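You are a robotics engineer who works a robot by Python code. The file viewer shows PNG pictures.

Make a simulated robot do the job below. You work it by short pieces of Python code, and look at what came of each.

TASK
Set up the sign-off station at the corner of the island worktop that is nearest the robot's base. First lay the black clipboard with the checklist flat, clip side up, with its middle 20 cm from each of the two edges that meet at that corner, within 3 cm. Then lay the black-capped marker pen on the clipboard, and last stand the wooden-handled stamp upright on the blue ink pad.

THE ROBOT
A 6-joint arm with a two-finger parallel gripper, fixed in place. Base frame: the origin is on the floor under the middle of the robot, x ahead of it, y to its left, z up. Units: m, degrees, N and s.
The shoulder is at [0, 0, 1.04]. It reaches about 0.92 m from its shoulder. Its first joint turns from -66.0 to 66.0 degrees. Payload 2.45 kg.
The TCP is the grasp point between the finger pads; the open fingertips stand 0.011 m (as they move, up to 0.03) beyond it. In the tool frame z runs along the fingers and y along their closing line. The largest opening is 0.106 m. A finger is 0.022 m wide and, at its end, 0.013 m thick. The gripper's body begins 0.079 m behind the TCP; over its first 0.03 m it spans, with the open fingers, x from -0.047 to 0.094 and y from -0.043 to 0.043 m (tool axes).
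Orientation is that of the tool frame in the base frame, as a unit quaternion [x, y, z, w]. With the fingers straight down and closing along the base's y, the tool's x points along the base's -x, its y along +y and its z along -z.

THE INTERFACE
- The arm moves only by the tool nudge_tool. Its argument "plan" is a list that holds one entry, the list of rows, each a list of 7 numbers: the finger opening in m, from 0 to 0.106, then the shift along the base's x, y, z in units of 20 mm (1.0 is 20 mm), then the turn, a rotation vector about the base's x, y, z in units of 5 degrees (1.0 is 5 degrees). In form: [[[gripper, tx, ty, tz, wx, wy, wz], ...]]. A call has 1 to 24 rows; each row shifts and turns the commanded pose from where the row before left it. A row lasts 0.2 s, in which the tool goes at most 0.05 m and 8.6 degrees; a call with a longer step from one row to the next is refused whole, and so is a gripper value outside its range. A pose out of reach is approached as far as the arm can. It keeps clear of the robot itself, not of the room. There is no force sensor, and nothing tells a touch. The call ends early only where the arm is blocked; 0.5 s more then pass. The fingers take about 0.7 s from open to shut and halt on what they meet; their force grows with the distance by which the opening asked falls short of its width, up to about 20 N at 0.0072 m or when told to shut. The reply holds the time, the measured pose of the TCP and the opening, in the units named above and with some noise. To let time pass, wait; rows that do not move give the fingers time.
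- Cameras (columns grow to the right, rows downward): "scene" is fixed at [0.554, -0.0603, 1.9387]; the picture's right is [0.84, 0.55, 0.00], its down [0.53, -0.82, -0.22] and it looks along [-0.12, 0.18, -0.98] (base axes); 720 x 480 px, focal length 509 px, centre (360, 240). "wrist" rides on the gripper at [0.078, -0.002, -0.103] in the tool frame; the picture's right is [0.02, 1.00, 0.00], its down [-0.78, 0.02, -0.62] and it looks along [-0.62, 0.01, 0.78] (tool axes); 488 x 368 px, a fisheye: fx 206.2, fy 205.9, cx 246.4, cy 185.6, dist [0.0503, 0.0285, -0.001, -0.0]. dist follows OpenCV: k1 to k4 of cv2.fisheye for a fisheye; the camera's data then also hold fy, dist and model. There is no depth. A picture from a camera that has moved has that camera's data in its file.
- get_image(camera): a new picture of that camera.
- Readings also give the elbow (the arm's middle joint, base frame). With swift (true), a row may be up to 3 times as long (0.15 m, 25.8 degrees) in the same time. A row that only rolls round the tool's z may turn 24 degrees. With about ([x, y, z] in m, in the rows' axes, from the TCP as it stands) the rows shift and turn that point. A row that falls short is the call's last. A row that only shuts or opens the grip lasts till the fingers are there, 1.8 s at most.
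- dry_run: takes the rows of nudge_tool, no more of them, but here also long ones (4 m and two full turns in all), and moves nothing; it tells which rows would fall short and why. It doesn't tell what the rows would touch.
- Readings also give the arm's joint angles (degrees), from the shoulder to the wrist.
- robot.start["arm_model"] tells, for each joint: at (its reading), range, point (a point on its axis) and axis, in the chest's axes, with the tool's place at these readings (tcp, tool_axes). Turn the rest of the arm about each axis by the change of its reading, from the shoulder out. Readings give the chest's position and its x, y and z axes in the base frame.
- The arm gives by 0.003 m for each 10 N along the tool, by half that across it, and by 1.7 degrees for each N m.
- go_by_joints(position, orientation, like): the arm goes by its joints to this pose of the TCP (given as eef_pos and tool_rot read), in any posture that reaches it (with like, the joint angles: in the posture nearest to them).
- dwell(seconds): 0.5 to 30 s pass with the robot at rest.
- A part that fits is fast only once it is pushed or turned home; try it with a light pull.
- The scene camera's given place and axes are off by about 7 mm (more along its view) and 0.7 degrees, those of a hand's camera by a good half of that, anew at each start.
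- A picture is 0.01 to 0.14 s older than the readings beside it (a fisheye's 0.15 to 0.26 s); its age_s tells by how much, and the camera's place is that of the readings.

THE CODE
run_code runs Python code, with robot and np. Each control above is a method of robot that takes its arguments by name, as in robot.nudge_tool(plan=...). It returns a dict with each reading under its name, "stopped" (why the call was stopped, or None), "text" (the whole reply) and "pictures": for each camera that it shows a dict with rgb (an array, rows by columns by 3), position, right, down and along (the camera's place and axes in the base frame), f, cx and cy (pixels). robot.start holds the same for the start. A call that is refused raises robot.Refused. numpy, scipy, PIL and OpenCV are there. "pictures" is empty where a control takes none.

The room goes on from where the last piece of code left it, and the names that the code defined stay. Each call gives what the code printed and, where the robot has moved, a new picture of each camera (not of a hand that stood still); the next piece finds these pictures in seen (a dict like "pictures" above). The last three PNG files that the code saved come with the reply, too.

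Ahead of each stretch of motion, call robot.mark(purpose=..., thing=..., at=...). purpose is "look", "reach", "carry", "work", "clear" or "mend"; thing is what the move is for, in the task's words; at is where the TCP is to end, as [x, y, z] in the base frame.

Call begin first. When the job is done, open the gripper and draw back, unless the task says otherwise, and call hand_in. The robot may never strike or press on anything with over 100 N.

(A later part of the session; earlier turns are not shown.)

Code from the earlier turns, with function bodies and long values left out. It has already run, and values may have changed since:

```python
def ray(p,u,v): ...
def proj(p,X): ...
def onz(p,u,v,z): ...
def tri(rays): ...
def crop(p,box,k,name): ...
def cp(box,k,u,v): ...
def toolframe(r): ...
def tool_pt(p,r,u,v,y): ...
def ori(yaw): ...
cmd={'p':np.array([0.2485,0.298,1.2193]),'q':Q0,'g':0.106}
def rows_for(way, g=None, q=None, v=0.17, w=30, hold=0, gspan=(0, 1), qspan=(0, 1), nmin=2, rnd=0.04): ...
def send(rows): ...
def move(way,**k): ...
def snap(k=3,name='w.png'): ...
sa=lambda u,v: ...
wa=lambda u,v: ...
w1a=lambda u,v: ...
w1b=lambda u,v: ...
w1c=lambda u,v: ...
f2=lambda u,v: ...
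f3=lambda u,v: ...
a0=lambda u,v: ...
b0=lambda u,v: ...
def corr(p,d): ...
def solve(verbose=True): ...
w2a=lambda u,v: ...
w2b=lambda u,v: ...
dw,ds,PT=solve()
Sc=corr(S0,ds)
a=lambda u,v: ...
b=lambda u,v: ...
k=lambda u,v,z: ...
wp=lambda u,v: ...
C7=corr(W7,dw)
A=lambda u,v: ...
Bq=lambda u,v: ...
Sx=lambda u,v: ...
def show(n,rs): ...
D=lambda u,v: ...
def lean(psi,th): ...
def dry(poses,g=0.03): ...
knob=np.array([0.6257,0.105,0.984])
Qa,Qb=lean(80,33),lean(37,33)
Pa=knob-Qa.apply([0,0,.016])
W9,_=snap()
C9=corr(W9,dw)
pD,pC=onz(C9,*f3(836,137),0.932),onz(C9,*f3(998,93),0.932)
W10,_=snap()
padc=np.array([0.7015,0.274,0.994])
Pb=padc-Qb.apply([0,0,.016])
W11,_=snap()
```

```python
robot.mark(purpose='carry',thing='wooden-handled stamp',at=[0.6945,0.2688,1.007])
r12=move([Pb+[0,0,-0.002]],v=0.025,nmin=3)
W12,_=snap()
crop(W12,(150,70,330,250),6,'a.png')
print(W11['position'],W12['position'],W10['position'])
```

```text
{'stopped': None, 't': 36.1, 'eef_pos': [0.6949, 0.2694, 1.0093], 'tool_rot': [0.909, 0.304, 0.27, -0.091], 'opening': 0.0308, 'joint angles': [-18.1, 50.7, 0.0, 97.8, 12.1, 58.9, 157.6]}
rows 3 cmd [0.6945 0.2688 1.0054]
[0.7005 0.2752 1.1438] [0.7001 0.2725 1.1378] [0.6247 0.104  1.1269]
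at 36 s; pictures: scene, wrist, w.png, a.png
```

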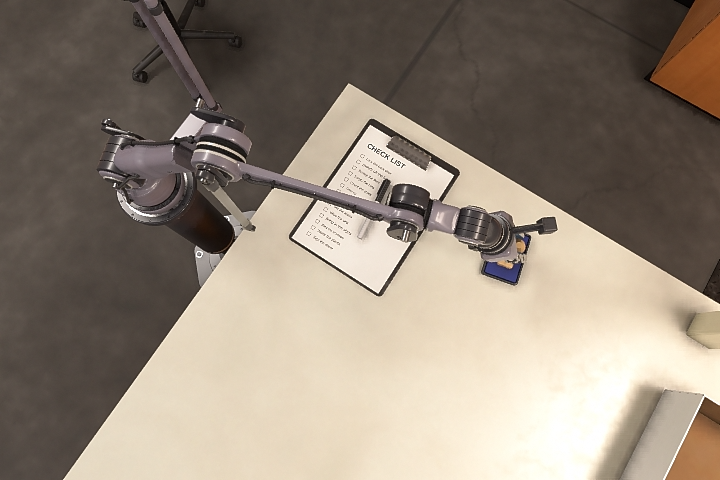

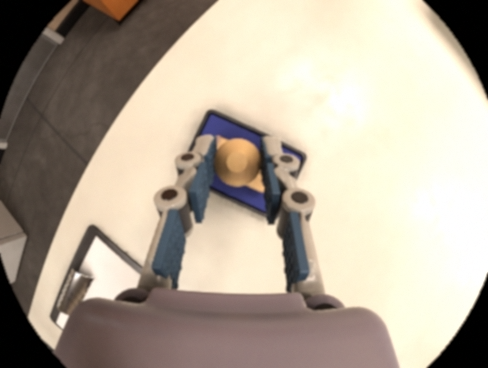

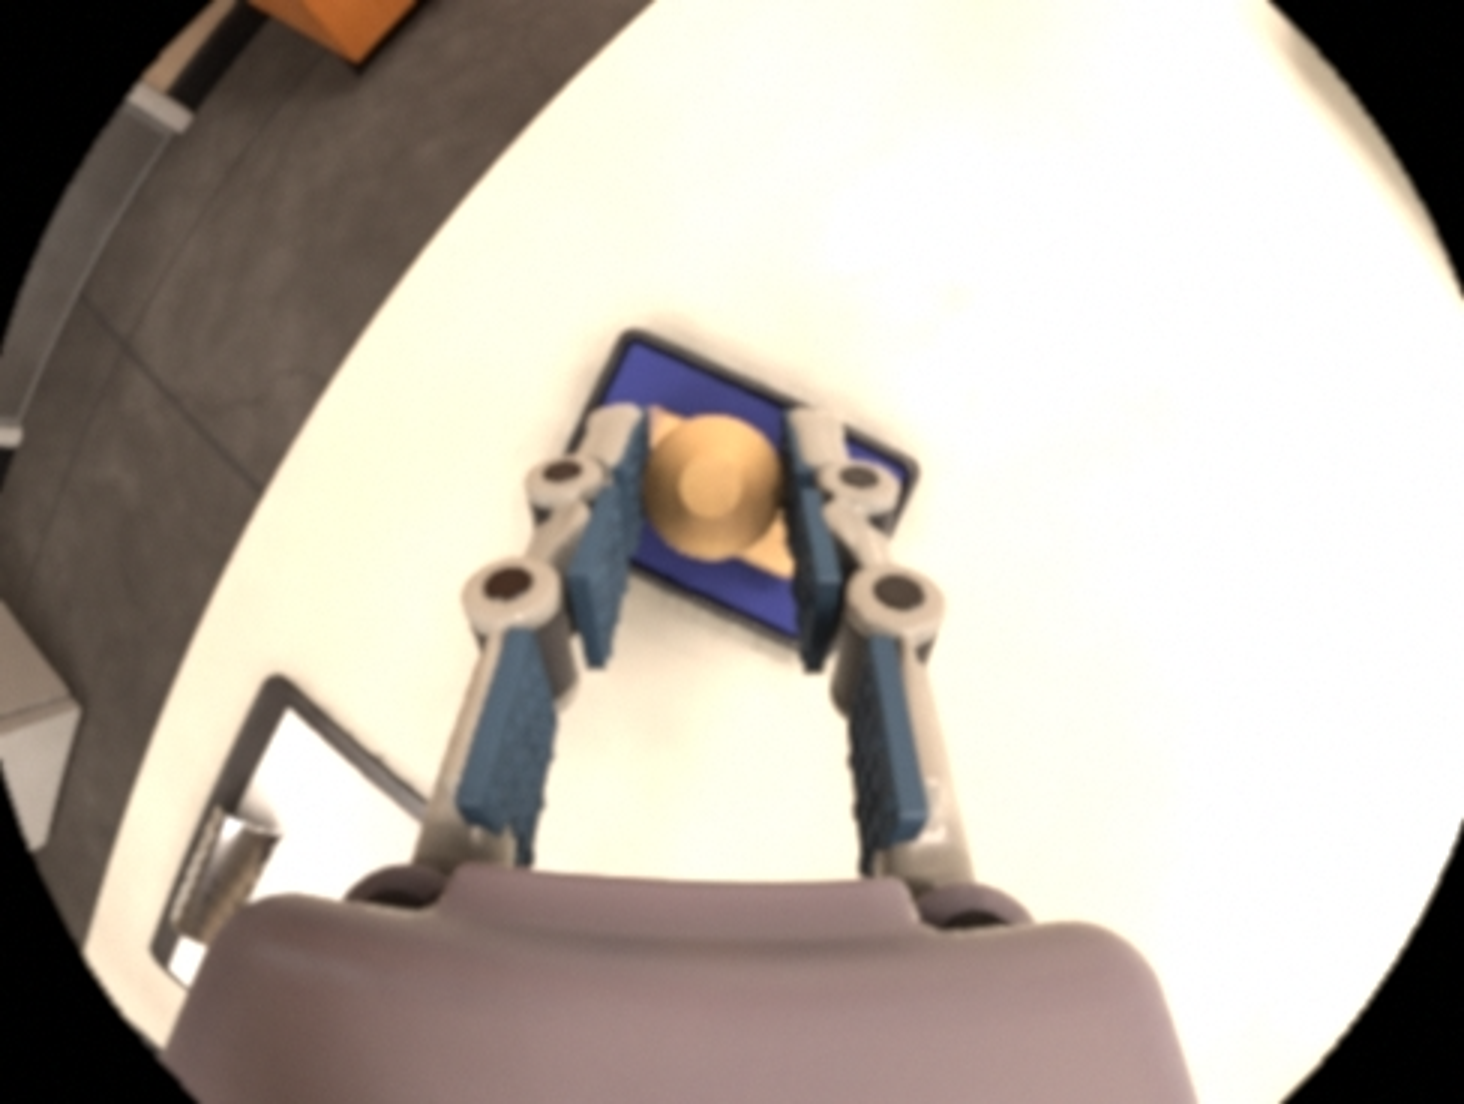

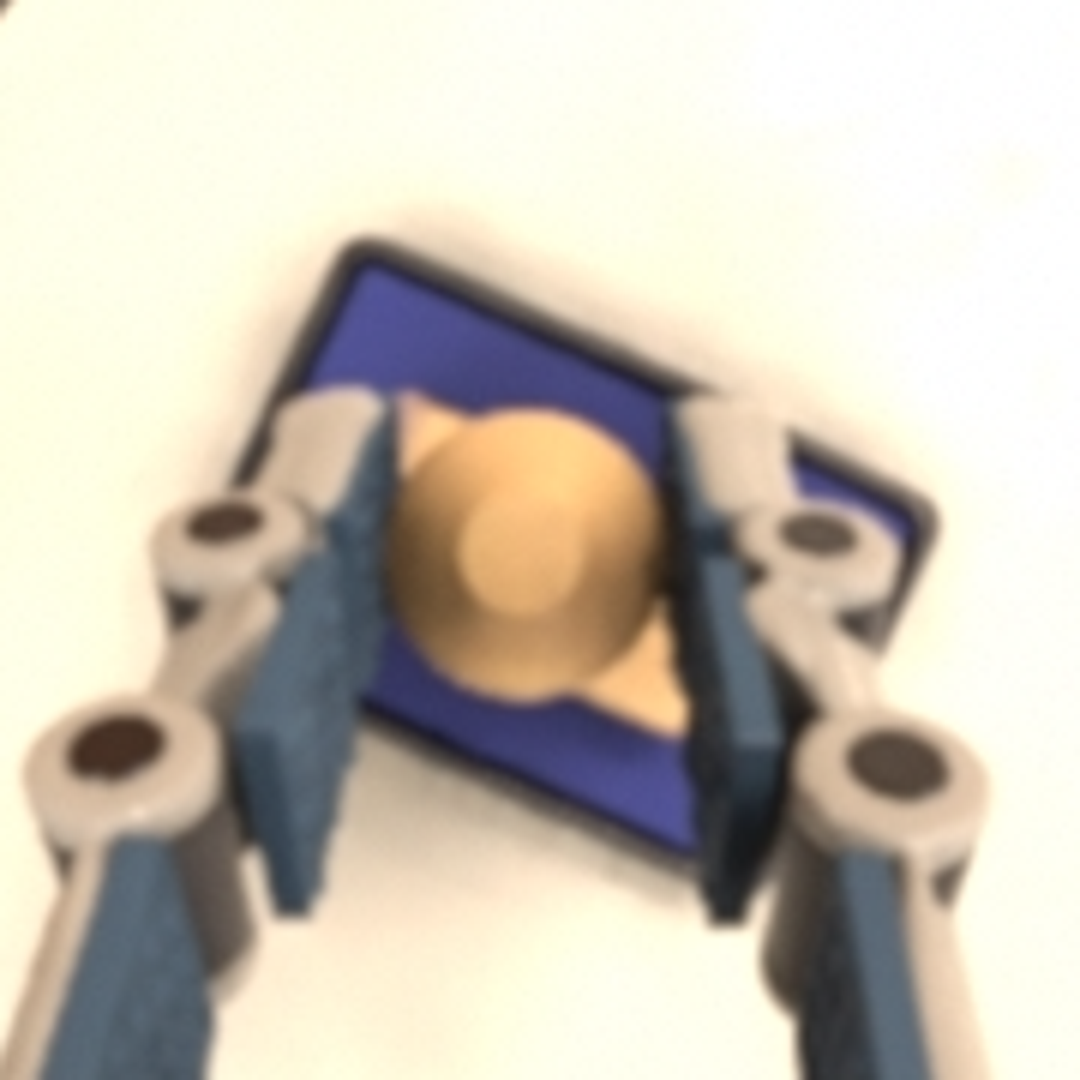

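```python
p0=cmd['p'].copy()
endp=p0-Qb.apply([0,0,.10])+np.array([-0.05,-0.05,0.05])
print(endp,dry([(p0-Qb.apply([0,0,.07]),Qb),(endp,Qb)]))
robot.mark(purpose='clear',thing='wooden-handled stamp',at=[float(x) for x in endp])
pre=[[0.028,0,0,0.05,0,0,0],[0.04,0,0,0,0,0,0],[0.052,0,0,0,0,0,0],[0.062,0,0,0,0,0,0]]
cmd.update(p=p0+[0,0,.001],g=0.062)
rows,p,q,g=rows_for([cmd['p']-Qb.apply([0,0,.08]),endp],g=0.08,v=0.15)
r13=send(pre+rows);cmd.update(p=p,g=g)
W13,_=snap()
S13=robot.get_image(camera='scene')['pictures']['scene']
crop(S13,(270,70,560,330),4,'a.png')
```

```text
[0.6010437  0.18597845 1.13928579] every row is in reach
{'stopped': None, 't': 40.6, 'eef_pos': [0.5996, 0.1855, 1.1392], 'tool_rot': [0.91, 0.304, 0.268, -0.091], 'opening': 0.0807, 'joint angles': [-12.5, 24.0, 0.0, 89.3, 15.2, 60.4, 151.5]}
at 41 s; pictures: scene, wrist, w.png, a.png
```

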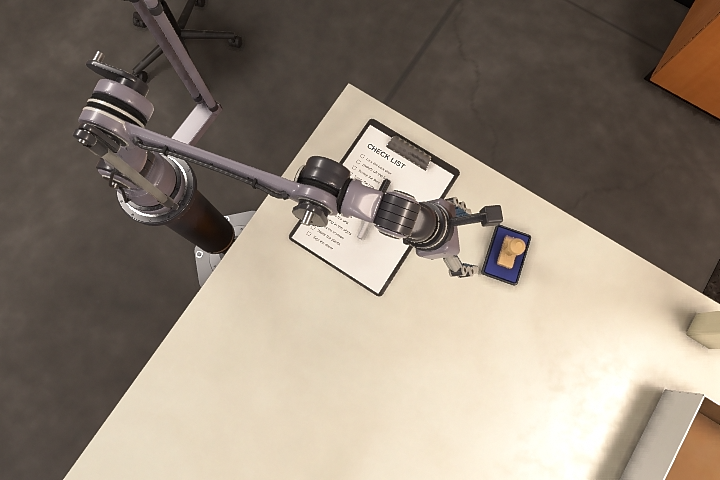

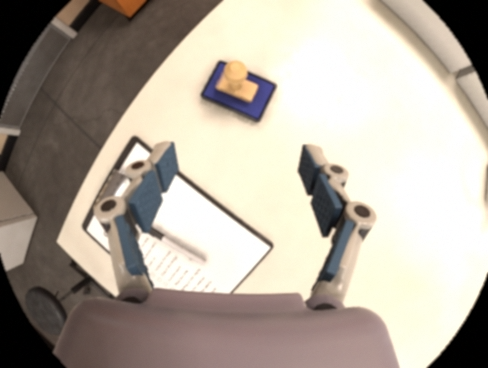

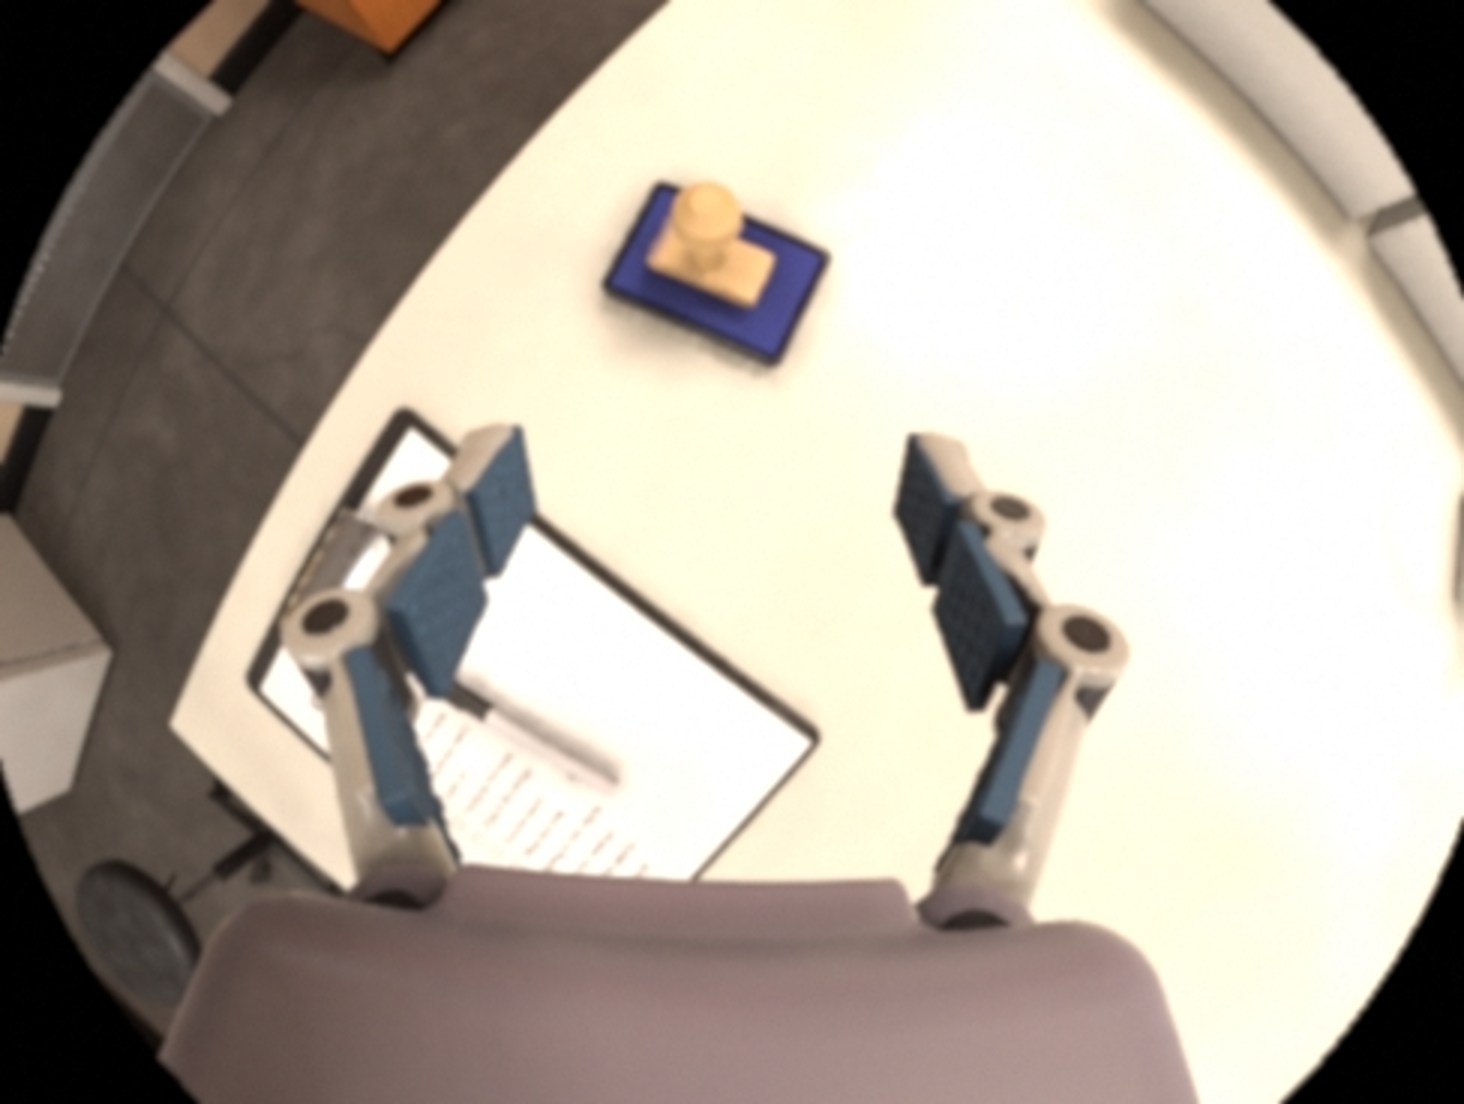

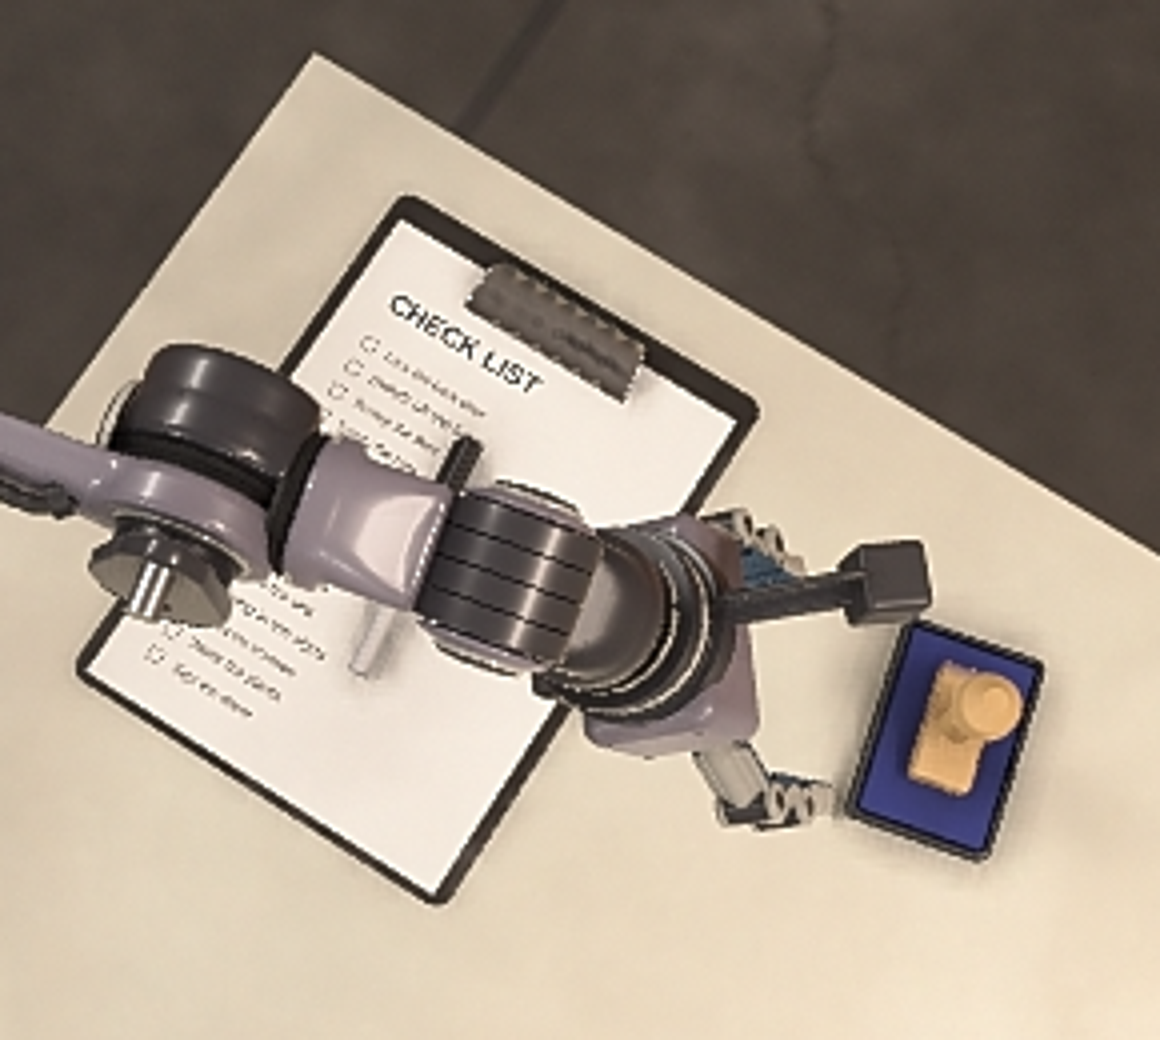

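```python
F=lambda u,v:cp((270,70),4,u,v)
cs=np.array([onz(Sc,*F(*uv),0.925) for uv in [(403,191),(764,407),(441,910),(73,673)]]);c=cs.mean(0);k_=onz(Sc,*F(315,52),0.922)
print(cs.round(4),'edge distances',c[0]-k_[0],k_[1]-c[1])
C13=corr(W13,dw)
kn=show('knob',[ray(Sc,*F(987,706)),ray(C13,*f3(706,213))])
bl=np.mean([onz(Sc,*F(*uv),0.949) for uv in [(940,657),(967,797)]],axis=0);print('block centre',bl.round(4))
print('pad centre',np.mean([onz(Sc,*F(*uv),0.933) for uv in [(915,626),(1036,669),(983,850),(858,806)]],axis=0).round(4))
```

```text
[[0.3042 0.3749 0.925 ]
 [0.5309 0.3749 0.925 ]
 [0.5304 0.0579 0.925 ]
 [0.3071 0.0577 0.925 ]] edge distances 0.20026059693941967 0.20328999990159036
knob [0.6947 0.2664 1.0172] [0.0009 0.0009]
block centre [0.6959 0.2711 0.949 ]
pad centre [0.6985 0.2703 0.933 ]
at 41 s; pictures: none, as the robot has not moved
```

Request:
hand_in()

```text
Handed in.
```

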